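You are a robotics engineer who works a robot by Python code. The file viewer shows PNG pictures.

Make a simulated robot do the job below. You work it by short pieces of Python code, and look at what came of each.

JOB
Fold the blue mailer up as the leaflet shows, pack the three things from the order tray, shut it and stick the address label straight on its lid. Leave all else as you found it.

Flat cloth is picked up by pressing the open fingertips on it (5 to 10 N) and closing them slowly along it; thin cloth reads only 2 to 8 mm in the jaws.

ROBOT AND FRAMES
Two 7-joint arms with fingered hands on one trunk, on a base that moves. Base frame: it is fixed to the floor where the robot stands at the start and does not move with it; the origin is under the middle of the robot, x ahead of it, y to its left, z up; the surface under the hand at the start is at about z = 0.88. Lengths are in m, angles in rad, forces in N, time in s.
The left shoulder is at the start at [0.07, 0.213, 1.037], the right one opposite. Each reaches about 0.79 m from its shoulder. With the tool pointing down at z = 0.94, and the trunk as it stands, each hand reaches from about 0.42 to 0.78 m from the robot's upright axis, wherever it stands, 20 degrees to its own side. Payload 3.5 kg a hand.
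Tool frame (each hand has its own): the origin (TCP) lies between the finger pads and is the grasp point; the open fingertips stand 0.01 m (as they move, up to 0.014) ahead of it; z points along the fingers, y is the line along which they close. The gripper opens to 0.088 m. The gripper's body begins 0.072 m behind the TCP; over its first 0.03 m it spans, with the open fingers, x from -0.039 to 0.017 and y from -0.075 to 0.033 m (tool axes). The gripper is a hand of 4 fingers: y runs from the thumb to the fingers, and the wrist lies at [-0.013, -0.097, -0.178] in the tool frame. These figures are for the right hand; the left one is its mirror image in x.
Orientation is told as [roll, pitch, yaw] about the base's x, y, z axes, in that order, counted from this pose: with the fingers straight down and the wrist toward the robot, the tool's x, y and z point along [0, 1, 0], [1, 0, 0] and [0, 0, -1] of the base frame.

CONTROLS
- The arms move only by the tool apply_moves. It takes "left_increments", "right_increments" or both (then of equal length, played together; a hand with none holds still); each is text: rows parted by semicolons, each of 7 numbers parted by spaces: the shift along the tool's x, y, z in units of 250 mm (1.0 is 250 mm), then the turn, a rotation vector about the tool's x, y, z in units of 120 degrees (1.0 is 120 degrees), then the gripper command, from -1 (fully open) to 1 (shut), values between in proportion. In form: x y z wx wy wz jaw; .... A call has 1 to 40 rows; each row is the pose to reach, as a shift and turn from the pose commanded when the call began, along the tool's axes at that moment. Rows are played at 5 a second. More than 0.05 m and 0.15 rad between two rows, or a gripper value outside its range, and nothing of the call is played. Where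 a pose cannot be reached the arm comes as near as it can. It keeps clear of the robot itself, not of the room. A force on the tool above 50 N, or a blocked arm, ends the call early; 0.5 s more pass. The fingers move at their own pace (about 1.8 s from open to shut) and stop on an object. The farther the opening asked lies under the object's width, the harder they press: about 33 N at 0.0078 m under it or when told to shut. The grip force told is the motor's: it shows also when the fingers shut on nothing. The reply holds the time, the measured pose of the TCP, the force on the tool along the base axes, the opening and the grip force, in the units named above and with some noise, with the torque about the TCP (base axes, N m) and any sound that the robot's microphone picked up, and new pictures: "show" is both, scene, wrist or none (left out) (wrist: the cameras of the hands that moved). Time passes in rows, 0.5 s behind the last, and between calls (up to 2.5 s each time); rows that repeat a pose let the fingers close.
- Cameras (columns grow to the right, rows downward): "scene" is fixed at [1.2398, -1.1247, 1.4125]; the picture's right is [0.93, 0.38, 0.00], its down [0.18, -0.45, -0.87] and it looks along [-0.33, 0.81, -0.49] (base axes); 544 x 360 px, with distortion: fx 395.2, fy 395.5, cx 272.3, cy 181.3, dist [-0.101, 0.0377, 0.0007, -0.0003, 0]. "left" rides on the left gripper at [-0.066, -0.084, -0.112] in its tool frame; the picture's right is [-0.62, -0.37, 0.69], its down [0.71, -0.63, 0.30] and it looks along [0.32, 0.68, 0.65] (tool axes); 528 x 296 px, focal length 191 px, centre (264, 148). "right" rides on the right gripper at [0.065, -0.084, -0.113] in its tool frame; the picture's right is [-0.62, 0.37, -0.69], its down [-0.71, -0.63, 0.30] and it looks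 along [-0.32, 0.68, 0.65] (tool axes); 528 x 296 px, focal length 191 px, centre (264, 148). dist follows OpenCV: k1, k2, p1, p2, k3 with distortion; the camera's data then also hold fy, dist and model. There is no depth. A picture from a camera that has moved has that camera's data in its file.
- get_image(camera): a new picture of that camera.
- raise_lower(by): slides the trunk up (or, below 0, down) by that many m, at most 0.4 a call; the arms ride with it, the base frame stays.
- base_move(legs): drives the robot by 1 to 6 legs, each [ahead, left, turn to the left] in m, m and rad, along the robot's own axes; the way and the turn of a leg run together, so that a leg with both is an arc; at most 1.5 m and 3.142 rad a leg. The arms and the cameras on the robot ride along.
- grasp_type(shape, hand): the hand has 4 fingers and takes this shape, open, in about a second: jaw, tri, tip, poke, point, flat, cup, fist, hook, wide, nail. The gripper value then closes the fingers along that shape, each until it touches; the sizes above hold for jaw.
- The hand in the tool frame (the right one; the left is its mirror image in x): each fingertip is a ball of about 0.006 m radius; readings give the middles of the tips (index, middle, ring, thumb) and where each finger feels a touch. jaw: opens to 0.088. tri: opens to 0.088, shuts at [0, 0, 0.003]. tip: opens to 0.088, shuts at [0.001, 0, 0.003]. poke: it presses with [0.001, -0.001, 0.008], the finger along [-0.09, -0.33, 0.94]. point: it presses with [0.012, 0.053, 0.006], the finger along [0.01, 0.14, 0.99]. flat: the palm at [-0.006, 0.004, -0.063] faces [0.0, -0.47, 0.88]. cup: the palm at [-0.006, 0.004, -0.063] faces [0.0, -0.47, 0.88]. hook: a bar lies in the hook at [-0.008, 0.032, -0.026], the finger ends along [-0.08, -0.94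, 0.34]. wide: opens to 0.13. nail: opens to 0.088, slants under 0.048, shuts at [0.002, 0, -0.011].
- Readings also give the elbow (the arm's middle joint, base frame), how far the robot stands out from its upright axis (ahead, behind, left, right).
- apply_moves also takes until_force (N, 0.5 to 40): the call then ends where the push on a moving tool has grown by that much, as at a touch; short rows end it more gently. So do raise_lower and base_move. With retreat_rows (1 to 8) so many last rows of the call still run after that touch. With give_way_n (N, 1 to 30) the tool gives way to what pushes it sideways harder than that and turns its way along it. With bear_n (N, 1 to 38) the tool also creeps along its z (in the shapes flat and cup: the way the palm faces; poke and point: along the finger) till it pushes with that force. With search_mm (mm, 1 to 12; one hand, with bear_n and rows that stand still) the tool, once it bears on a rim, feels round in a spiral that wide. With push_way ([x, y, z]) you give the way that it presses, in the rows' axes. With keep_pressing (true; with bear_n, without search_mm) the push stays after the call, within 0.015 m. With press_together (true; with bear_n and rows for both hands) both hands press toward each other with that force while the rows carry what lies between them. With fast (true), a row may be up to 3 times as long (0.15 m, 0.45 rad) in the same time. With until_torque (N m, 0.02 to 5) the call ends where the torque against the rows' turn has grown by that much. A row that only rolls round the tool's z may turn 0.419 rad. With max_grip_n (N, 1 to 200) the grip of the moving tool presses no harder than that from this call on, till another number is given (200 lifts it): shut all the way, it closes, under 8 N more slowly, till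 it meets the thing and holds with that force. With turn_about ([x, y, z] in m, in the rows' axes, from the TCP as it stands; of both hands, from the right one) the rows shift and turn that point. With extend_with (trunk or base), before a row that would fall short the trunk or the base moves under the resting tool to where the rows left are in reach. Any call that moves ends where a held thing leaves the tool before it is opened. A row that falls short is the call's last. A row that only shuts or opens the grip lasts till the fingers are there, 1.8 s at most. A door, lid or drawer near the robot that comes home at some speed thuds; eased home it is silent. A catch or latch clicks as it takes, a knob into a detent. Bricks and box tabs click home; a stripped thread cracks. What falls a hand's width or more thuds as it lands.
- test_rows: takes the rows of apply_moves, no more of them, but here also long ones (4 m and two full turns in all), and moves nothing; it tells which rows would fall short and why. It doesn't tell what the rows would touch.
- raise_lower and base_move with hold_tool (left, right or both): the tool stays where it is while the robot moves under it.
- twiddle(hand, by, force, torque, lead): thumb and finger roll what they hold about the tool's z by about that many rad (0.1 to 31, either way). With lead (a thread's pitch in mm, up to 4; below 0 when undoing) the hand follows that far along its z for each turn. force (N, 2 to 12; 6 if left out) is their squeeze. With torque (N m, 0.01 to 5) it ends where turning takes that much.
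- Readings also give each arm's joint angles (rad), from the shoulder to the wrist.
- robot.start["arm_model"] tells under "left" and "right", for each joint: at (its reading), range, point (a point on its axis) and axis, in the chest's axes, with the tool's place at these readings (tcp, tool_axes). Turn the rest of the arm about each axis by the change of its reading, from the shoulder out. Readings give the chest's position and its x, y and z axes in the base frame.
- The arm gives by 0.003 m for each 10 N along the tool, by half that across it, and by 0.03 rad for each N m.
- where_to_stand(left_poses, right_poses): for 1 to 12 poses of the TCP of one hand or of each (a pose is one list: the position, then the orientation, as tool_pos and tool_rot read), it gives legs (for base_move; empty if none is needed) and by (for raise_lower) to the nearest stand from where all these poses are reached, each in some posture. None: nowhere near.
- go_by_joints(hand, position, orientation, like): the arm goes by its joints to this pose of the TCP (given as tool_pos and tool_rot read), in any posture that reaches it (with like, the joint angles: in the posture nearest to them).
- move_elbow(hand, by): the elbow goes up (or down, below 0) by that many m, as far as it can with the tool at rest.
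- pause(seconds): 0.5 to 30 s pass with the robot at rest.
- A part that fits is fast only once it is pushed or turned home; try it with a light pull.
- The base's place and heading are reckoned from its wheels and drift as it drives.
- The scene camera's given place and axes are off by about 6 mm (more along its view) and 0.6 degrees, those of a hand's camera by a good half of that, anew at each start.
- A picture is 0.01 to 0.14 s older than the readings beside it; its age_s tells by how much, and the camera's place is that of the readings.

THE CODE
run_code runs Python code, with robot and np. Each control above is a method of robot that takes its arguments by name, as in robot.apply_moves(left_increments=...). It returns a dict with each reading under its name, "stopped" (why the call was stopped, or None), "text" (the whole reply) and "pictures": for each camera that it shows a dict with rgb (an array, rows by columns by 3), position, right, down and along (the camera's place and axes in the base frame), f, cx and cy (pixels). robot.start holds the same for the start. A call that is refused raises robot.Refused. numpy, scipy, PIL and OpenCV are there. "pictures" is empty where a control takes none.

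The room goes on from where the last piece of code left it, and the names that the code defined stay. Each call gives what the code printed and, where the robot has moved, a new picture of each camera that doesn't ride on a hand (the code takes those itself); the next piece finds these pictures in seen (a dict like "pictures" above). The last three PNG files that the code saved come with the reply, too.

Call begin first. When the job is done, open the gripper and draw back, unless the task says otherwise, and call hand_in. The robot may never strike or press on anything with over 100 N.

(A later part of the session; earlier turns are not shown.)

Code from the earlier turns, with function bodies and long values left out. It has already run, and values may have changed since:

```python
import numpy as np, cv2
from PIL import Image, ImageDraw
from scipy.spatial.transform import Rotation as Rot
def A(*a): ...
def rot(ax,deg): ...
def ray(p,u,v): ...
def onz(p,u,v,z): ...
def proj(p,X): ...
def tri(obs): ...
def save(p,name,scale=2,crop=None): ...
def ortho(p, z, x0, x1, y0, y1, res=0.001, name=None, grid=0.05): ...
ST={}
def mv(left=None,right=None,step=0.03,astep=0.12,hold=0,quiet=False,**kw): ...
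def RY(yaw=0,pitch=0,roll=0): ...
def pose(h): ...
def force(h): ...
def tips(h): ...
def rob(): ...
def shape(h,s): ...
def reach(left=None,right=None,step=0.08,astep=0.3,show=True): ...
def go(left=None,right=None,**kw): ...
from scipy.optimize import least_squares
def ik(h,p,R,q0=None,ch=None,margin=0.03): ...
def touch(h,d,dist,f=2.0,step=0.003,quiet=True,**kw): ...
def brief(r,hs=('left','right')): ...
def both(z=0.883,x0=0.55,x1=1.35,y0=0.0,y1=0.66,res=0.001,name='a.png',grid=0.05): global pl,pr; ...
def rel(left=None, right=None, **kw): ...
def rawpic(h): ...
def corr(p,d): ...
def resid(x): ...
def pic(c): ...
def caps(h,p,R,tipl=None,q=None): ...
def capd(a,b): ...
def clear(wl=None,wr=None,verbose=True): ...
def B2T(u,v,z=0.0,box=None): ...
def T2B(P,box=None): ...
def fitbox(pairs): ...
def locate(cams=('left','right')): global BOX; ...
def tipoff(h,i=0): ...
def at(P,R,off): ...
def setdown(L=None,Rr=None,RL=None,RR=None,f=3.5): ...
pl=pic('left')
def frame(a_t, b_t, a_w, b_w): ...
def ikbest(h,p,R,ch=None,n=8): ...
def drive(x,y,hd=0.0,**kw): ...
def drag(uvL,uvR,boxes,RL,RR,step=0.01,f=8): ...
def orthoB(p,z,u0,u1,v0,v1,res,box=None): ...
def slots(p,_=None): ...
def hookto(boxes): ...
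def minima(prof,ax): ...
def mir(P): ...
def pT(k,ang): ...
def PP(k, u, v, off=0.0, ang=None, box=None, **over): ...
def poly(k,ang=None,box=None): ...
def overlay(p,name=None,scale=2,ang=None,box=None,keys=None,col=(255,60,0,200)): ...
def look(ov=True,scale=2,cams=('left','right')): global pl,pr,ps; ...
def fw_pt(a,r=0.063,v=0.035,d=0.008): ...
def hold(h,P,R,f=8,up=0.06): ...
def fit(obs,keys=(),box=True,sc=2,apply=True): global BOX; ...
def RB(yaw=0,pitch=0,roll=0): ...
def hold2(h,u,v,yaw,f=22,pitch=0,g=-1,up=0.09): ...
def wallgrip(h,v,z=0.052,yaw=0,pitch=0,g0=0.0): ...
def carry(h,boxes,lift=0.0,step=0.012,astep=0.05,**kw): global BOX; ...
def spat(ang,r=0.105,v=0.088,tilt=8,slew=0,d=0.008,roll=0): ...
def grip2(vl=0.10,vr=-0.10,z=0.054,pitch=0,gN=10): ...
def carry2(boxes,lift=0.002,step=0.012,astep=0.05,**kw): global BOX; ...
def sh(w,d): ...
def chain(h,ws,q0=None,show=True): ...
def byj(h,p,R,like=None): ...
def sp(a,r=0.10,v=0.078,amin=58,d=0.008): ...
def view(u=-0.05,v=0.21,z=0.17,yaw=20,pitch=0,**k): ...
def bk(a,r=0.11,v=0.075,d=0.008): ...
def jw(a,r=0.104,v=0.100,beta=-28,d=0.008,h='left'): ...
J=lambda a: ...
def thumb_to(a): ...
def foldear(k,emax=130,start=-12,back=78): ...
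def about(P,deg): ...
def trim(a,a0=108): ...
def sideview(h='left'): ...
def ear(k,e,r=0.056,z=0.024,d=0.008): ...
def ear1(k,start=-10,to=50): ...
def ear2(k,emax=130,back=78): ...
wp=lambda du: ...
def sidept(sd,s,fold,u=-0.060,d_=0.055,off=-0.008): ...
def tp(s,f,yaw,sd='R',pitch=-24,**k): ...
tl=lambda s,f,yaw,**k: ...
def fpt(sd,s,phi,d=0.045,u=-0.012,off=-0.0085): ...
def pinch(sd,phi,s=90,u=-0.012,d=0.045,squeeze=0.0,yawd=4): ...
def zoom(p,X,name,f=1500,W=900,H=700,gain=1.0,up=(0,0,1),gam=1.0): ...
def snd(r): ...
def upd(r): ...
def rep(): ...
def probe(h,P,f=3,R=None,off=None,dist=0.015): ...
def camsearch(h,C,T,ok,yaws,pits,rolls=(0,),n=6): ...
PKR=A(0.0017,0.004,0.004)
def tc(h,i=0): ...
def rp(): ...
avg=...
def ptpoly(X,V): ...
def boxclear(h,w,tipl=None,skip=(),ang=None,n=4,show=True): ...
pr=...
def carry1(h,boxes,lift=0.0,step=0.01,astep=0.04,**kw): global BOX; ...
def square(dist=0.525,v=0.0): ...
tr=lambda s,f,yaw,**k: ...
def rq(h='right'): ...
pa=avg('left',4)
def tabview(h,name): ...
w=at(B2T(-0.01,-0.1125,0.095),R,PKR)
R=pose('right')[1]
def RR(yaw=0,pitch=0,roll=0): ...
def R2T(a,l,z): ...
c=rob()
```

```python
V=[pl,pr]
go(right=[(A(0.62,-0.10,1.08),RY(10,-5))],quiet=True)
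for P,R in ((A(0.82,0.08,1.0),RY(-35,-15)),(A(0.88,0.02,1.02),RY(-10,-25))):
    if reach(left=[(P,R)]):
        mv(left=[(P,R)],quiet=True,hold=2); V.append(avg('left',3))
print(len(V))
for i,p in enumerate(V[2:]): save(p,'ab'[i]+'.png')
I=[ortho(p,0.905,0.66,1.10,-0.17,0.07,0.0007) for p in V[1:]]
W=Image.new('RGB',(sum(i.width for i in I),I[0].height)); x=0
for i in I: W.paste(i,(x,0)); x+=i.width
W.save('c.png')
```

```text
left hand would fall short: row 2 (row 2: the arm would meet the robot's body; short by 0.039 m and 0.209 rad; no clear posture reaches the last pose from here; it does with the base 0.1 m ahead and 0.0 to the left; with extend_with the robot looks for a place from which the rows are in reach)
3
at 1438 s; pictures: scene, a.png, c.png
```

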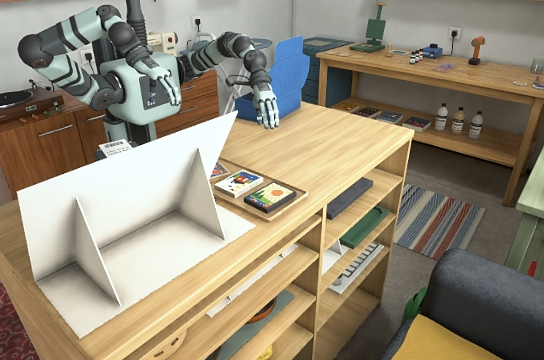

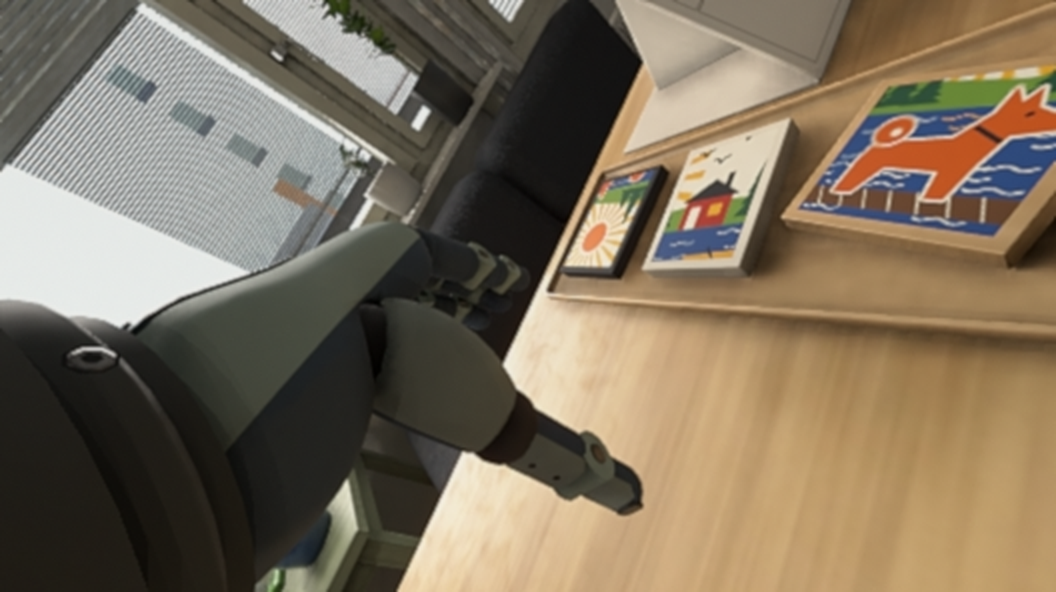

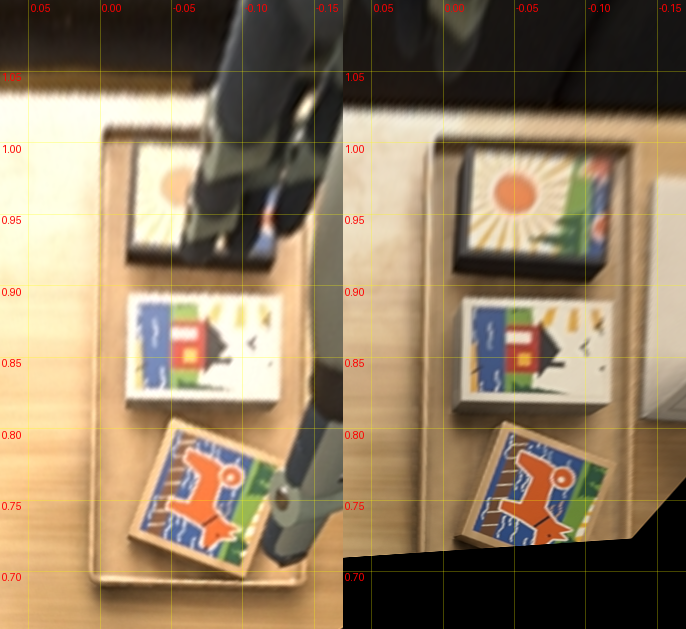

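```python
def T3(*obs):
    X,res=tri([(V[i],c/2-0.5,r_/2-0.5) for i,c,r_ in obs]); print(X.round(4),[x.tolist() for x in res]); return X
print('fox')
fox=[T3((1,352,362),(2,1004,256),(0,675,192)),T3((1,453,330),(2,782,216),(0,600,191)),T3((2,884,79),(0,634,114)),T3((1,391,474),(0,704,106))]
print('white')
wh=[T3((1,442,293),(2,741,269),(0,585,226)),T3((1,494,257),(2,644,268),(0,535,238)),T3((1,547,338),(2,692,150),(0,545,162)),T3((1,505,382),(2,790,118),(0,593,141))]
print('sun')
sun=[T3((1,507,243),(2,612,273),(0,517,245)),T3((1,548,219),(2,562,272),(0,480,248)),T3((2,603,170),(0,492,187)),T3((1,557,322),(2,662,165),(0,530,175))]
for n,Q in (('fox',fox),('white',wh),('sun',sun)):
    Q=np.array(Q); e=np.roll(Q,-1,0)-Q
    print(n,Q.mean(0).round(4),np.linalg.norm(e[:,:2],axis=1).round(4),np.degrees(np.arctan2(e[:,1],e[:,0])).round(1))
print('tray'); T3((1,287,362),(0,718,212)); T3((1,421,521),(0,712,70)); T3((1,541,202),(2,548,295))
print('bottoms'); T3((1,349,366),(2,1010,267)); print(onz(V[2],751/2,275/2,0.884),onz(V[2],620/2,278/2,0.884),onz(V[2],1010/2,267/2,0.884))
```

```text
fox
[ 0.7282 -0.0209  0.8925] [[-0.7, 0.6], [0.4, -1.4], [-0.7, 0.7]]
[ 0.8112 -0.0528  0.8946] [[-0.8, 0.8], [0.6, -1.1], [-1.1, 0.8]]
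[ 0.8055 -0.203   0.8367] [[0.1, 0.3], [-0.1, -0.2]]
[ 0.6999 -0.1045  0.8923] [[-0.5, 0.6], [-0.6, 0.3]]
white
[ 0.8301 -0.0208  0.8885] [[-0.2, 0.2], [-0.4, 0.0], [-0.0, -0.0]]
[ 0.9031 -0.023   0.8937] [[-0.6, 0.4], [-0.0, -0.6], [-0.5, 0.3]]
[ 0.8951 -0.1267  0.9002] [[-0.9, 0.9], [-0.7, -0.7], [-0.5, 0.5]]
[ 0.8219 -0.1233  0.8992] [[-0.5, 0.6], [0.5, 0.0], [-0.8, 0.2]]
sun
[ 0.9296 -0.0184  0.8973] [[0.0, -0.5], [1.2, -1.0], [-0.3, 0.5]]
[ 0.9956 -0.0232  0.9058] [[-1.3, 0.1], [0.2, -3.7], [-0.5, 1.9]]
[ 0.9643 -0.1066  0.9251] [[-0.4, 1.3], [0.1, -0.9]]
[ 0.928  -0.1262  0.8942] [[-0.6, 0.5], [-0.1, 0.1], [-0.6, 0.0]]
fox [ 0.7612 -0.0953  0.879 ] [0.089  0.1502 0.1444 0.0883] [-21.1 -92.2 137.   71.3]
white [ 0.8625 -0.0735  0.8954] [0.073  0.104  0.0733 0.1029] [ -1.8 -94.4 177.4  85.4]
sun [ 0.9544 -0.0686  0.9056] [0.0661 0.0891 0.0412 0.1078] [  -4.2 -110.6 -151.7   89.2]
tray
[0.6968 0.005  0.8827] [[-1.4, 1.3], [-1.5, 0.5]]
[ 0.6955 -0.1534  0.8829] [[-0.8, 1.3], [-1.1, 0.6]]
[ 1.0455 -0.0047  0.876 ] [[0.2, -0.5], [0.6, -0.1]]
bottoms
[ 0.7294 -0.0231  0.8786] [[-0.5, 0.2], [-1.4, -0.3]]
[ 0.8245 -0.0183  0.884 ] [ 0.9341 -0.0181  0.884 ] [ 0.7275 -0.0193  0.884 ]
at 1438 s; pictures: none, as the robot has not moved
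```

```python
def vedge(p,top,bot,z0):
    B=onz(p,bot[0]/2-0.5,bot[1]/2-0.5,z0); o=p['position']; d=ray(p,top[0]/2-0.5,top[1]/2-0.5)
    s=np.dot(B[:2]-o[:2],d[:2])/np.dot(d[:2],d[:2]); return B.round(4),round(o[2]+s*d[2]-z0,4)
print(vedge(V[2],(741,269),(751,275),0.883),vedge(V[2],(790,118),(800,130),0.883),vedge(V[2],(1004,256),(1010,267),0.883),vedge(V[2],(612,273),(620,278),0.883))
def ikat(h,P,R,base,dz=0.0,q0=None):
    Rz=rot((0,0,1),base[2]); c=A(base[0],base[1],1.027+dz)
    best=None
    for q in ([q0] if q0 is not None else [ST[h+'_joint angles'],[2.3,0.5,1.0,1.5,0.6,-0.5,-1.0],[2.0,1.2,1.0,1.0,0.3,-0.7,0.0]]):
        s,e=ik(h,Rz.T@(np.array(P)-c),Rz.T@R,q0=q,ch=(0,0,0),margin=0.06)
        if best is None or e<best[1]-1e-4: best=(s,e)
    return best
TG=[(A(0.965,-0.07,0.892),RY(-3)),(A(0.965,-0.07,1.0),RY(-3)),(A(0.862,-0.075,0.892),RY(-3)),(A(0.757,-0.075,0.892),RY(-20)),(A(0.757,-0.075,0.892),RY(70)),(B2T(0.015,0,0.015),RB(90)),(B2T(0.0,0,0.13),RB(90)),(B2T(0.008,0,0.015),RB(0))]
for base in ((0.14,0.05,35),(0.14,0.10,30),(0.14,0.08,42),(0.15,0.05,25)):
    print(base,[round(float(ikat('right',P,R,base)[1]),3) for P,R in TG])
```

```text
(array([ 0.8259, -0.0195,  0.883 ]), np.float64(0.0094)) (array([ 0.8242, -0.1281,  0.883 ]), np.float64(0.0127)) (array([ 0.728 , -0.0203,  0.883 ]), np.float64(0.0086)) (array([ 0.937 , -0.0197,  0.883 ]), np.float64(0.0098))
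(0.14, 0.05, 35) [0.0, 0.0, 0.0, 0.0, 0.0, 0.0, 0.0, 0.012]
(0.14, 0.1, 30) [0.0, 0.0, 0.0, 0.0, 0.0, 0.0, 0.0, 0.001]
(0.14, 0.08, 42) [0.0, 0.0, 0.0, 0.0, 0.0, 0.0, 0.0, 0.0]
(0.15, 0.05, 25) [0.0, 0.0, 0.0, 0.0, 0.0, 0.0, 0.0, 0.044]
at 1438 s; pictures: none, as the robot has not moved
```

```python
go(left=[(R2T(0.5,0.1,1.10),RR(-25,-10)),(R2T(0.42,0.17,1.12),RR(-10,-5))],right=[(R2T(0.44,-0.22,1.10),RR(5,-5))],quiet=True)
print(pose('left')[0],ST['left_elbow'],ST['stands out'])
drive(0.06,0.09,0)
r=upd(robot.base_move(legs=[[0,0,float(np.radians(36-rob()[2]))]])); print(r['stopped'],rob())
go(left=[(R2T(0.36,0.28,1.10),RR(0,-5))],quiet=True)
drive(0.14,0.09,36)
print(pose('left')[0],pose('right')[0])
go(right=[(A(0.765,-0.075,1.0),RY(-20,0))],quiet=True,hold=2)
pa=avg('right',3); save(pa,'a.png')
```

```text
[0.5403 0.2997 1.1205] [0.4151, 0.4141, 1.2468] [0.504, 0.265, 0.457, 0.482]
drive None [0.0554 0.0879 0.2404]
None [ 0.0575  0.0894 35.7638]
left hand would fall short: row 2 (row 2: joint 1, 5 at its end (1 is at the shoulder); short by 0.059 m and 0.07 rad; another posture of the arm reaches the last pose; with extend_with the robot looks for a place from which the rows are in reach)
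Traceback (most recent call last):
  File "code182", line 5, in <module>
    go(left=[(R2T(0.36,0.28,1.10),RR(0,-5))],quiet=True)
    ~~^^^^^^^^^^^^^^^^^^^^^^^^^^^^^^^^^^^^^^^^^^^^^^^^^^
  File "code11", line 9, in go
    if not reach(left,right): raise Exception('not in reach')
                              ^^^^^^^^^^^^^^^^^^^^^^^^^^^^^^^
Exception: not in reach
at 1446 s; pictures: scene
```

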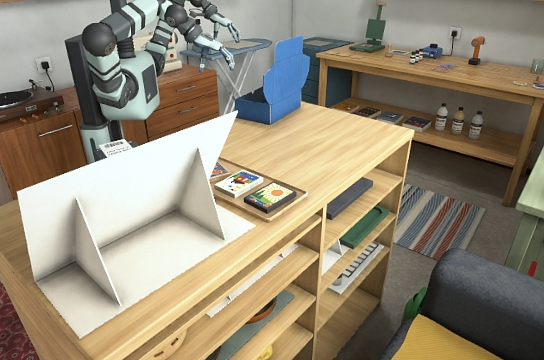

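```python
go(left=[(R2T(0.40,0.33,1.06),RR(0,-20))],quiet=True)
drive(0.14,0.09,36)
print(pose('left')[0],pose('right')[0])
shape('right','wide'); print(ST['right_fingertips'])
go(right=[(A(0.70,-0.03,1.06),RY(0,0)),(A(0.765,-0.075,0.99),RY(-20,0))],quiet=True,hold=2)
pa=avg('right',3); save(pa,'a.png')
ortho(pa,0.893,0.66,0.96,-0.17,0.05,0.0004,'b.png',grid=0.02)
```

```text
left hand would fall short: row 3 (row 3: joint 1, 5 at its end (1 is at the shoulder); short by 0.04 m and 0.07 rad; the last pose is in reach with the trunk moved by 0.05 m; with extend_with the robot looks for a place from which the rows are in reach)
Traceback (most recent call last):
  File "code183", line 1, in <module>
    go(left=[(R2T(0.40,0.33,1.06),RR(0,-20))],quiet=True)
    ~~^^^^^^^^^^^^^^^^^^^^^^^^^^^^^^^^^^^^^^^^^^^^^^^^^^^
  File "code11", line 9, in go
    if not reach(left,right): raise Exception('not in reach')
                              ^^^^^^^^^^^^^^^^^^^^^^^^^^^^^^^
Exception: not in reach
at 1446 s; pictures: scene
```

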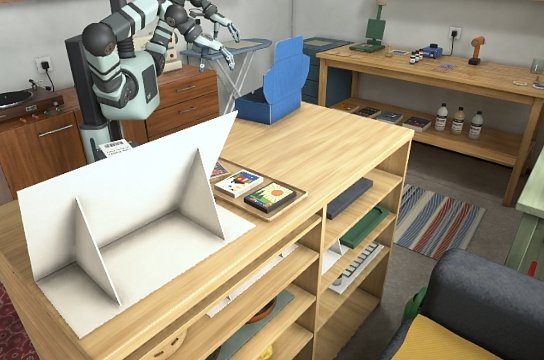

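```python
for w in ((R2T(0.45,0.33,1.08),RR(-10,-10)),(R2T(0.42,0.33,1.08),RR(-30,-10)),(R2T(0.48,0.36,1.08),RR(0,-10))):
    if reach(left=[w],show=False): mv(left=[w],quiet=True); break
drive(0.14,0.09,36)
print(pose('left')[0],pose('right')[0])
shape('right','wide'); print(ST['right_fingertips'])
go(right=[(A(0.70,-0.03,1.06),RY(0,0)),(A(0.765,-0.075,0.99),RY(-20,0))],quiet=True,hold=2)
pa=avg('right',3); save(pa,'a.png')
ortho(pa,0.893,0.66,0.96,-0.17,0.05,0.0004,'b.png',grid=0.02)
```

```text
drive None [ 0.137   0.0892 36.1076]
[0.3101 0.6187 1.0768] [0.6234 0.1698 1.1006]
[[0.0056, 0.0704, -0.0117], [-0.0086, 0.0697, -0.0094], [-0.023, 0.0699, -0.0121], [-0.0002, -0.0693, -0.0117]]
right hand would fall short: row 1, 2, 3, 4, 5 (row 1: joint 1, 5 at its end (1 is at the shoulder); short by 0.005 m and 0.017 rad; another posture of the arm reaches the last pose; with extend_with the robot looks for a place from which the rows are in reach)
Traceback (most recent call last):
  File "code184", line 6, in <module>
    go(right=[(A(0.70,-0.03,1.06),RY(0,0)),(A(0.765,-0.075,0.99),RY(-20,0))],quiet=True,hold=2)
    ~~^^^^^^^^^^^^^^^^^^^^^^^^^^^^^^^^^^^^^^^^^^^^^^^^^^^^^^^^^^^^^^^^^^^^^^^^^^^^^^^^^^^^^^^^^
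  File "code11", line 9, in go
    if not reach(left,right): raise Exception('not in reach')
                              ^^^^^^^^^^^^^^^^^^^^^^^^^^^^^^^
Exception: not in reach
at 1450 s; pictures: scene
```

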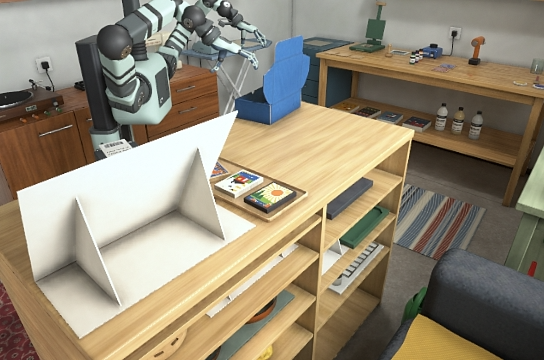

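```python
print(ST['right_joint angles'],ST['right_elbow'],ST['chest position'])
path=[(A(0.70,0.10,1.02),RY(30,0)),(A(0.765,-0.075,0.99),RY(-20,0))]
print(reach(right=path))
print(reach(right=[(A(0.70,0.10,1.02),RY(40,0)),(A(0.765,-0.075,0.98),RY(70,0))]))
for P,R in TG: print(ikat('right',P,R,rob(),dz=0.05)[0].round(2))
```

```text
[2.836, 0.817, 1.145, 1.948, 1.361, -0.346, -0.534] [0.4286, -0.295, 1.2318] [0.1622, 0.0451, 1.0243]
right hand would fall short: row 4, 5 (row 4: joint 1, 5 at its end (1 is at the shoulder); short by 0.042 m and 0.175 rad; another posture of the arm reaches the last pose; with extend_with the robot looks for a place from which the rows are in reach)
False
right hand would fall short: row 5 (row 5: joint 1, 5 at its end (1 is at the shoulder); short by 0.053 m and 0.14 rad; another posture of the arm reaches the last pose; with extend_with the robot looks for a place from which the rows are in reach)
False
[ 2.01  0.89  0.61  0.75  0.77 -0.24 -0.83]
[ 2.19  0.72  0.31  0.59  0.8  -0.57 -0.78]
[ 2.44  1.28  0.64  1.49  1.06  0.24 -0.79]
[ 2.85  1.28  0.3   2.    1.41  0.39 -0.06]
[ 2.52  1.62  0.9   1.49  1.34 -0.34 -2.19]
[ 1.98  0.29  1.07  1.47  0.56 -0.29 -1.24]
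[ 2.19  0.27  1.15  1.43  0.69 -0.49 -1.16]
[ 2.07 -0.26  1.03  1.26  1.34 -0.07  0.38]
at 1450 s; pictures: scene
```

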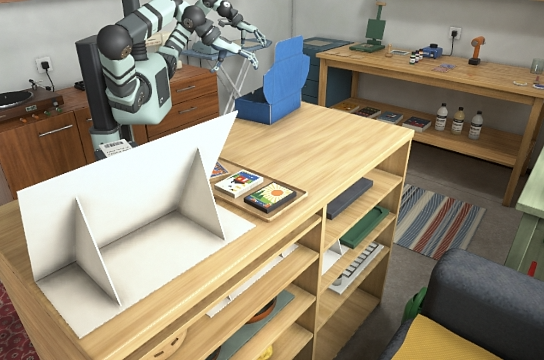

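```python
TG2=TG+[(A(0.757,-0.075,0.99),RY(-20)),(A(0.757,-0.075,0.99),RY(70))]
for dz in (0.08,0.12,0.16):
    print(dz)
    for P,R in TG2:
        q,e=ikat('right',P,R,rob(),dz=dz); print('  ',P.round(2),q.round(2),round(e,3))
```

```text
0.08
   [ 0.96 -0.07  0.89] [ 1.93  0.9   0.65  0.76  0.72 -0.21 -0.81] 0.0
   [ 0.96 -0.07  1.  ] [ 2.15  0.78  0.44  0.65  0.84 -0.44 -0.83] 0.0
   [ 0.86 -0.08  0.89] [ 2.37  1.29  0.62  1.5   0.97  0.26 -0.78] 0.0
   [ 0.76 -0.08  0.89] [ 2.68  1.36  0.43  1.99  1.41  0.49 -0.08] 0.0
   [ 0.76 -0.08  0.89] [ 2.45  1.65  0.87  1.51  1.24 -0.34 -2.2 ] 0.0
   [0.57 0.43 0.9 ] [ 1.92  0.28  1.05  1.47  0.52 -0.24 -1.26] 0.0
   [0.56 0.43 1.01] [ 2.14  0.28  1.14  1.47  0.66 -0.42 -1.17] 0.0
   [0.56 0.43 0.9 ] [ 2.   -0.27  1.01  1.26  1.32 -0.01  0.41] 0.0
   [ 0.76 -0.08  0.99] [ 2.91  0.34 -0.47  2.06  0.41 -0.07  0.21] 0.0
   [ 0.76 -0.08  0.99] [ 2.91  0.67 -0.82  1.62 -0.57 -0.78 -1.15] 0.0
0.12
   [ 0.96 -0.07  0.89] [ 1.82  0.91  0.68  0.75  0.64 -0.18 -0.78] 0.0
   [ 0.96 -0.07  1.  ] [ 2.09  0.84  0.55  0.71  0.82 -0.31 -0.84] 0.0
   [ 0.86 -0.08  0.89] [ 2.25  1.29  0.6   1.5   0.84  0.28 -0.76] 0.0
   [ 0.76 -0.08  0.89] [ 2.39  1.41  0.62  1.97  1.34  0.59 -0.11] 0.0
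   [ 0.76 -0.08  0.89] [ 2.37  1.66  0.8   1.52  1.08 -0.35 -2.2 ] 0.0
   [0.57 0.43 0.9 ] [ 1.84  0.27  1.01  1.45  0.46 -0.19 -1.29] 0.0
   [0.56 0.43 1.01] [ 2.07  0.29  1.12  1.51  0.62 -0.33 -1.18] 0.0
   [0.56 0.43 0.9 ] [ 1.9  -0.28  0.98  1.23  1.3   0.06  0.43] 0.0
   [ 0.76 -0.08  0.99] [ 2.91  0.6  -0.31  2.07  0.66  0.09  0.15] 0.0
   [ 0.76 -0.08  0.99] [ 2.15  1.58  1.34  1.47  1.41 -0.36 -2.18] 0.0
0.16
   [ 0.96 -0.07  0.89] [ 1.69  0.89  0.71  0.69  0.56 -0.18 -0.74] 0.0
   [ 0.96 -0.07  1.  ] [ 2.    0.89  0.62  0.75  0.77 -0.24 -0.83] 0.0
   [ 0.86 -0.08  0.89] [ 2.12  1.26  0.59  1.47  0.71  0.29 -0.73] 0.0
   [ 0.76 -0.08  0.89] [ 2.27  1.39  0.56  1.94  1.16  0.64 -0.13] 0.0
   [ 0.76 -0.08  0.89] [ 2.3   1.64  0.68  1.5   0.89 -0.37 -2.19] 0.0
   [0.57 0.43 0.9 ] [ 1.76  0.25  0.98  1.41  0.41 -0.15 -1.33] 0.0
   [0.56 0.43 1.01] [ 2.    0.29  1.09  1.53  0.57 -0.26 -1.21] 0.0
   [0.56 0.43 0.9 ] [ 1.8  -0.3   0.95  1.18  1.27  0.14  0.43] 0.0
   [ 0.76 -0.08  0.99] [ 2.79  1.31  0.34  2.    1.41  0.43 -0.07] 0.0
   [ 0.76 -0.08  0.99] [ 2.49  1.63  0.89  1.5   1.3  -0.34 -2.19] 0.0
at 1450 s; pictures: none, as the robot has not moved
```

```python
r=upd(robot.raise_lower(by=0.16)); print(r['stopped'],ST['chest position'])
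gw=lambda gap: float(np.clip(1-2*gap/0.13,-1,1))
go(right=[(A(0.70,0.10,1.10),RY(30,0),gw(0.106)),(A(0.775,-0.07,0.975),RY(-20,0))],quiet=True,hold=2)
print(ST['right_fingertips'],ST['right_finger_gap'])
pa=avg('right',3); save(pa,'a.png')
ortho(pa,0.893,0.68,0.94,-0.17,0.03,0.0003,'b.png',grid=0.02)
```

```text
None [0.1617, 0.0457, 1.1823]
[[0.0054, 0.0581, -0.0027], [-0.0097, 0.0574, -0.0018], [-0.0227, 0.0587, -0.0061], [0.0004, -0.0588, -0.0042]] 0.1071
at 1457 s; pictures: scene, a.png, b.png
```

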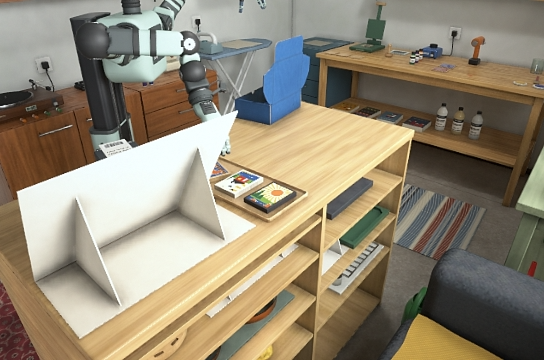

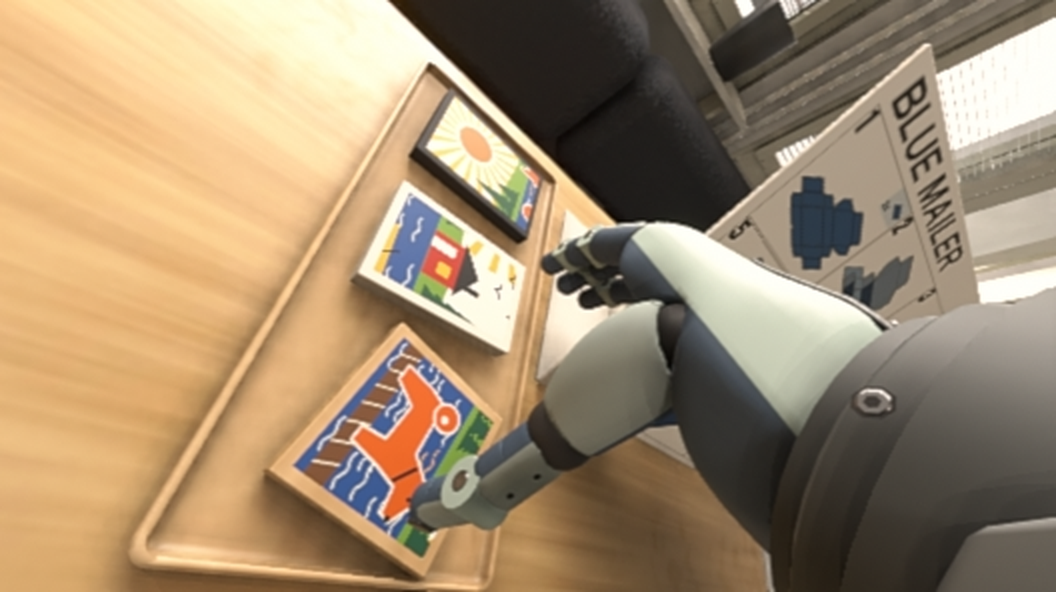

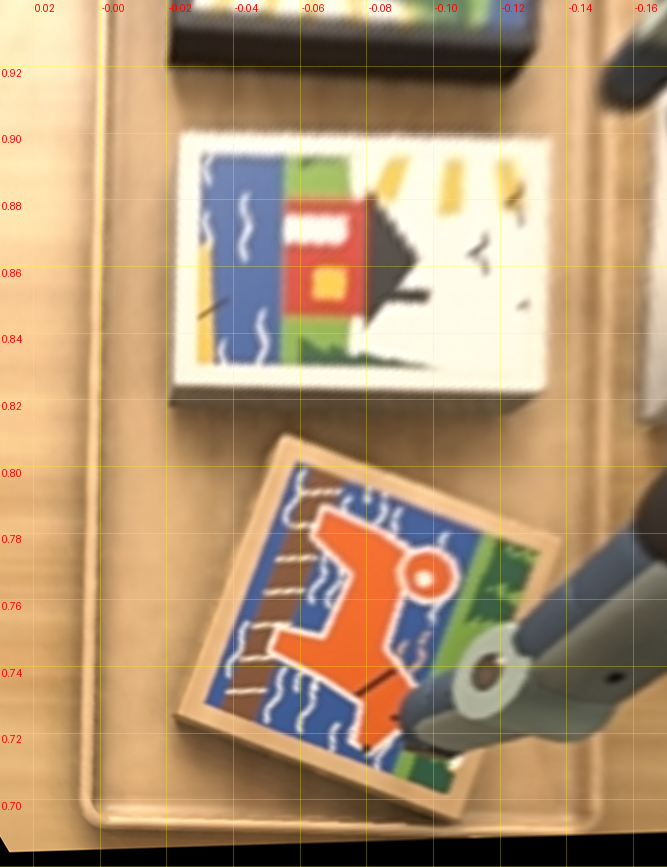

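```python
R=RY(69,0); C=A(0.744,-0.078,0)
go(right=[(A(0.74,-0.06,0.99),RY(25,0)),(C+A(0,0,0.97),R),(C+A(0,0,0.912),R)],quiet=True,hold=2,step=0.02)
print(tips('right').round(4))
pa=avg('right',3); save(pa,'a.png')
I=ortho(pa,0.893,0.68,0.86,-0.17,0.02,0.00025,None,grid=0.02); d=ImageDraw.Draw(I)
for t in tips('right'):
    c,r_=(0.02-t[1])/0.00025,(0.86-t[0])/0.00025; d.ellipse([c-24,r_-24,c+24,r_+24],outline='lime')
I.save('b.png')
```

```text
[[ 0.7583 -0.0225  0.9128]
 [ 0.7721 -0.0286  0.9119]
 [ 0.7847 -0.0321  0.9162]
 [ 0.7207 -0.1333  0.9143]]
at 1461 s; pictures: scene, a.png, b.png
```

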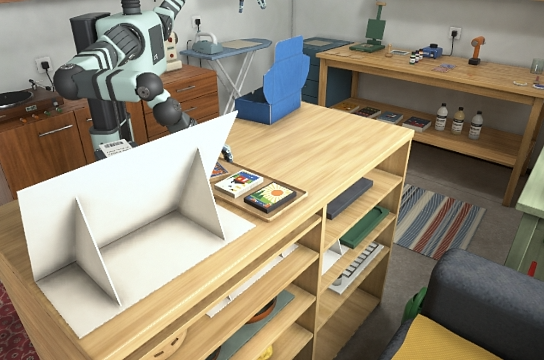

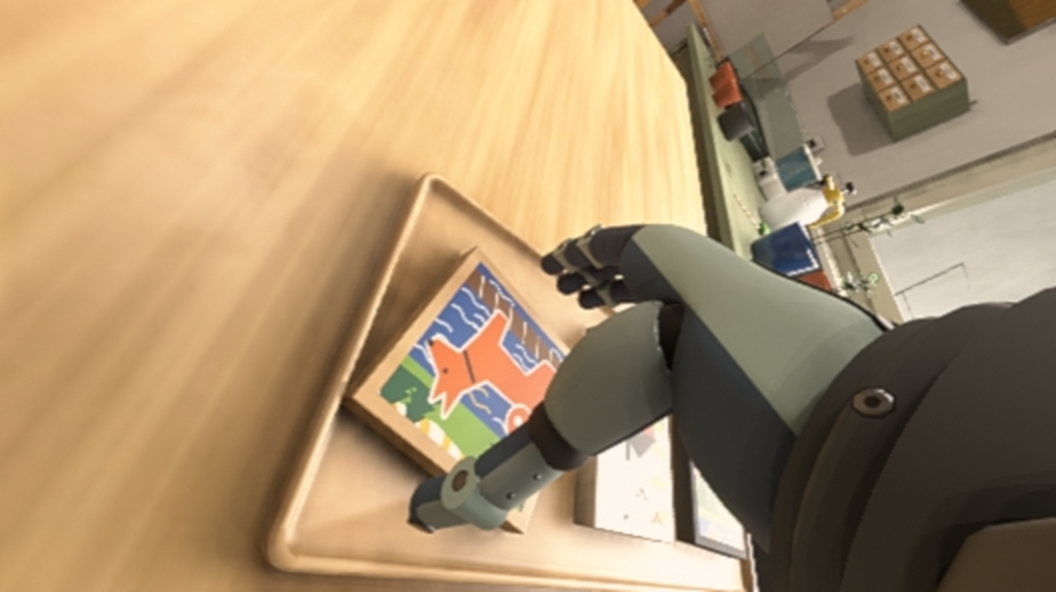

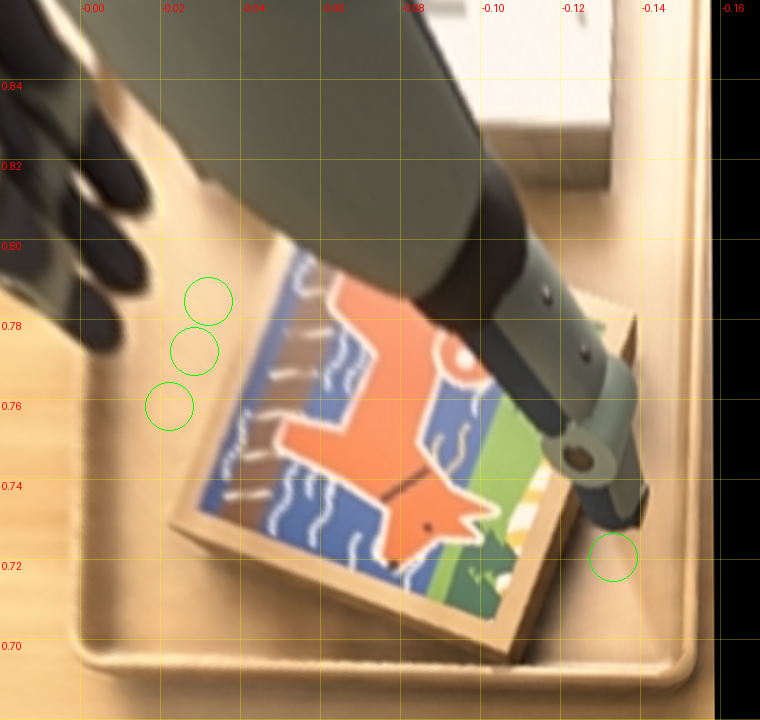

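```python
r=touch('right',A(0,0,-1),0.032,3,0.0015,quiet=False); print(tips('right').round(4))
r=rel(right=(0,0,0.003),quiet=True,hold=1)
r=mv(right=[(None,None,1.0)],hold=7,max_grip_n=7); print(tips('right').round(4))
r=mv(right=[(None,None,1.0)],hold=2,max_grip_n=12,quiet=True)
r=rel(right=(0,0,0.04),step=0.006,hold=3); print(r['right_mean force'])
pa=avg('right',2); save(pa,'a.png')
```

```text
t=1465.1 stop=stopped in row 20 (right hand): FORCE; 
  right p=[ 0.7433 -0.0768  0.8874] rpy=[ 0.  -0.2 68.7] F=[-0.3 -0.2  1. ] gap=0.1064 g=0.0
  | right_touch: [-, [-0.0075, 0.0626, 0.0046], -, -]
[[ 0.7593 -0.0208  0.8903]
 [ 0.7728 -0.0256  0.8902]
 [ 0.7857 -0.0304  0.8937]
 [ 0.7215 -0.1315  0.8914]]
t=1468.2 stop=None
  right p=[ 0.7439 -0.0772  0.8932] rpy=[-0.3 -0.1 68.9] F=[-0.  -0.3  4.6] gap=0.0821 g=6.9
  | right_touch: [[0.0065, 0.0436, -0.0033], [-0.0072, 0.0534, 0.0093], [-0.0229, 0.043, 0.0003], [0.0005, -0.0473, -0.0036]]
[[ 0.7572 -0.0292  0.8912]
 [ 0.7704 -0.0337  0.8901]
 [ 0.7821 -0.0419  0.8931]
 [ 0.7247 -0.1255  0.8934]]
t=1471.0 stop=None
  right p=[ 0.7431 -0.0781  0.9307] rpy=[-0.1  0.1 68.8] F=[ 1.  -0.8  0.1] gap=0.0805 g=11.7
  | right_touch: [[0.005, 0.0431, -0.0011], [-0.009, 0.0435, 0.0024], [-0.0227, 0.0428, 0.0014], [0.0004, -0.0462, -0.0017]]
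[-0.02, 0.11, -0.41]
at 1471 s; pictures: scene, a.png
```

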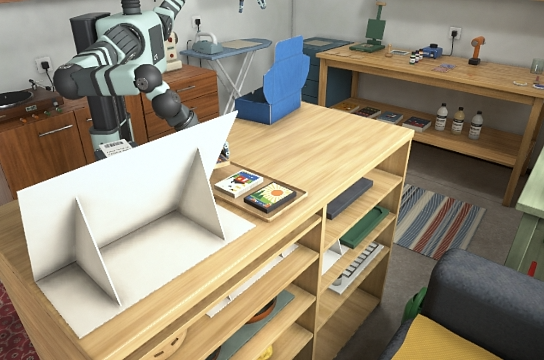

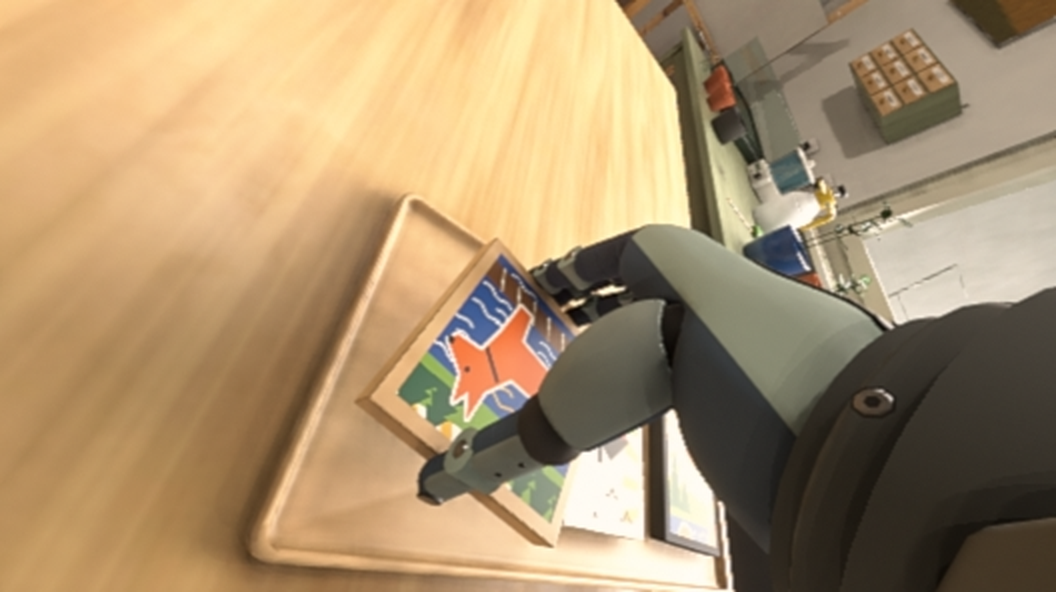

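```python
def pnp(p,pts,uvs,R0_,t0):
    def f(x):
        Rr=Rot.from_rotvec(x[:3]).as_matrix()@R0_
        return np.r_[(proj(p,np.array(pts)@Rr.T+t0+x[3:])-(np.array(uvs)/2-0.5)).ravel(),x[:3]*2]
    s=least_squares(f,np.zeros(6),x_scale=[1,1,1,.1,.1,.1]); Rr=Rot.from_rotvec(s.x[:3]).as_matrix()@R0_
    return Rr,t0+s.x[3:],s.fun.round(1)
h2=0.0445
Rf,tf,e=pnp(pa,[(-h2,-h2,0),(-h2,h2,0),(h2,-h2,0)],[(361,401),(496,238),(555,541)],rot((0,0,1),-21),pose('right')[0])
p,R=pose('right'); print('fox in tool',R.T@(tf-p),np.degrees(Rot.from_matrix(Rf).as_euler('xyz')),e)
go(right=[(A(0.73,-0.06,1.0),RY(69,0)),(A(0.60,0.15,1.04),RY(80,0)),(B2T(-0.04,-0.16,0.15),RB(80,0))],quiet=True,hold=2,step=0.02)
look()
```

```text
fox in tool [-0.0111 -0.0007  0.001 ] [  7.6207  -9.4907 -21.0656] [ 0.  -0.  -0.  -0.  -0.   0.   0.1 -0.4  0. ]
at 1473 s; pictures: scene, left.png, right.png
```

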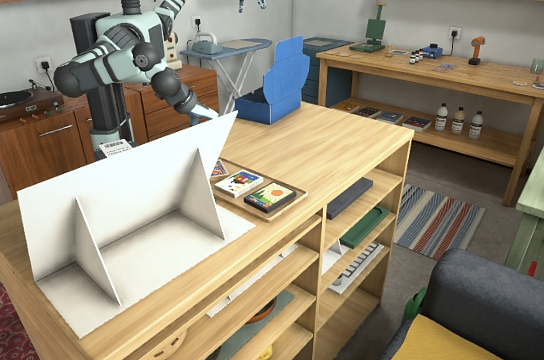

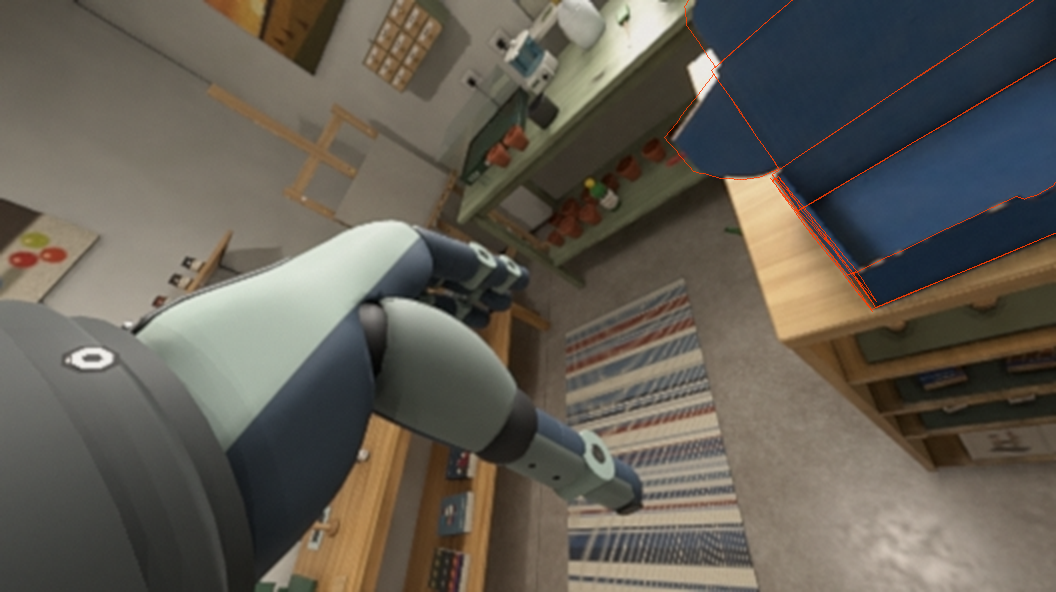

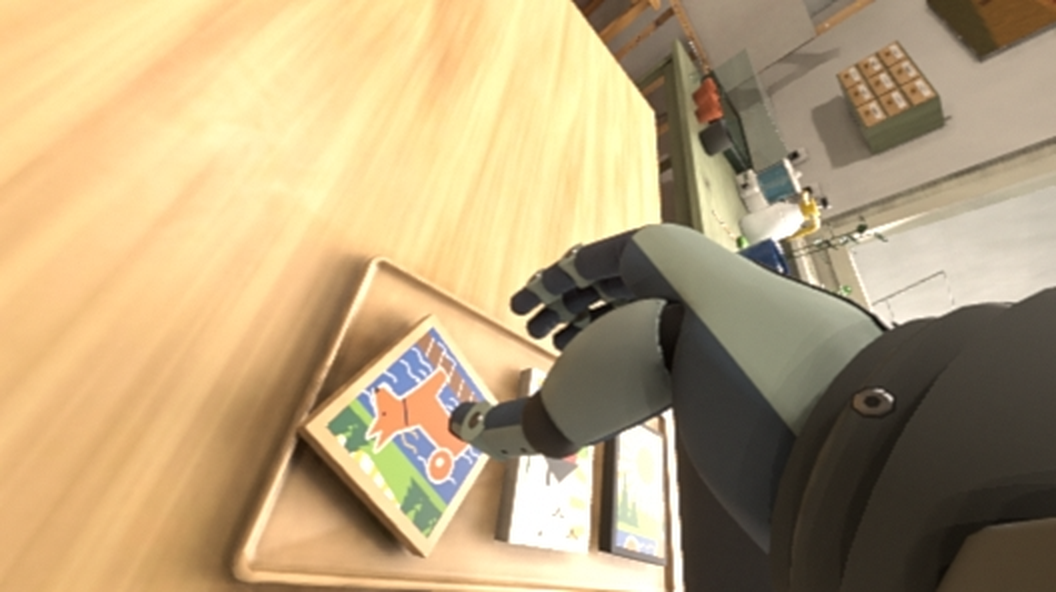

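```python
print(pose('right')[0],r['text'][:0],ST['stopped'])
r=mv(right=[(None,None,gw(0.106))],hold=5,quiet=True)
go(right=[(A(0.744,-0.078,0.97),RY(69,0)),(A(0.76,-0.05,0.985),RY(25,0)),(A(0.785,-0.065,0.975),RY(-20,0))],quiet=True,hold=2)
pa=avg('right',3); save(pa,'a.png')
ortho(pa,0.893,0.68,0.94,-0.17,0.03,0.0003,'b.png',grid=0.02)
```

```text
[ 0.7344 -0.0663  0.9794]  stopped in row 5 (right hand): the held thing left the tool; the commanded pose is now the measured one
at 1481 s; pictures: scene, a.png, b.png
```

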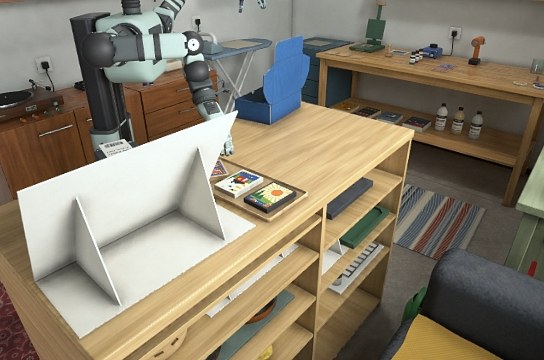

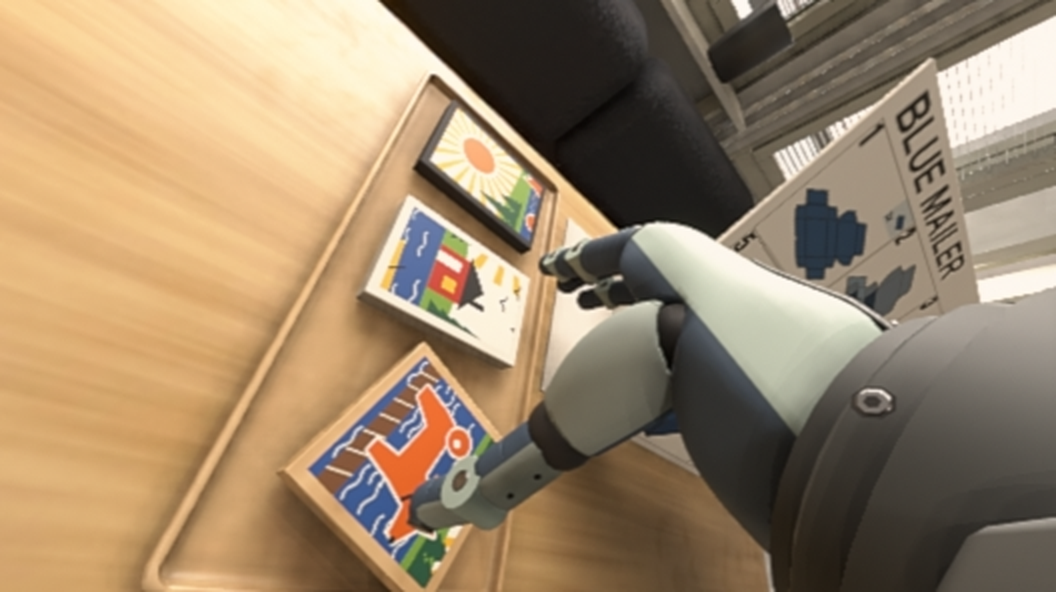

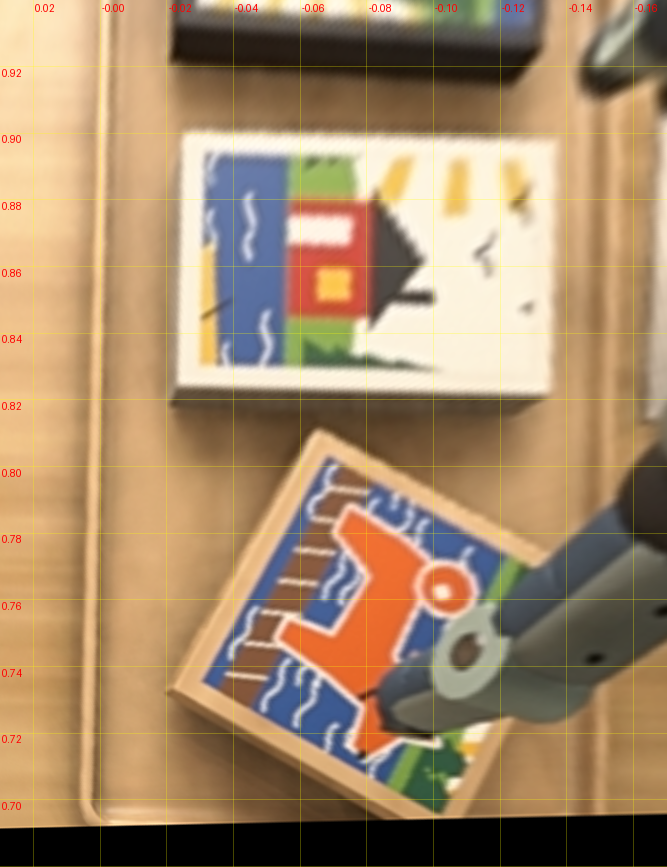

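```python
pa0=pa
R=RY(60,-1.5); C=A(0.7495,-0.083,0)+0.010*A(-0.866,0.5,0)
go(right=[(A(0.74,-0.06,0.99),RY(25,0)),(C+A(0,0,0.97),R),(C+A(0,0,0.915),R)],quiet=True,hold=2,step=0.02)
def tipview(z,x0,x1,y0=-0.17,y1=0.02):
    global pa
    print(tips('right').round(4))
    pa=avg('right',3); save(pa,'a.png')
    I=ortho(pa,z,x0,x1,y0,y1,0.00025,None,grid=0.02); d=ImageDraw.Draw(I)
    for t in tips('right'):
        c,r_=(y1-t[1])/0.00025,(x1-t[0])/0.00025; d.ellipse([c-24,r_-24,c+24,r_+24],outline='lime')
    I.save('b.png')
tipview(0.895,0.67,0.85)
```

```text
[[ 0.7687 -0.0267  0.9158]
 [ 0.7806 -0.0326  0.9168]
 [ 0.7923 -0.039   0.9193]
 [ 0.7139 -0.1305  0.9149]]
at 1485 s; pictures: scene, a.png, b.png
```

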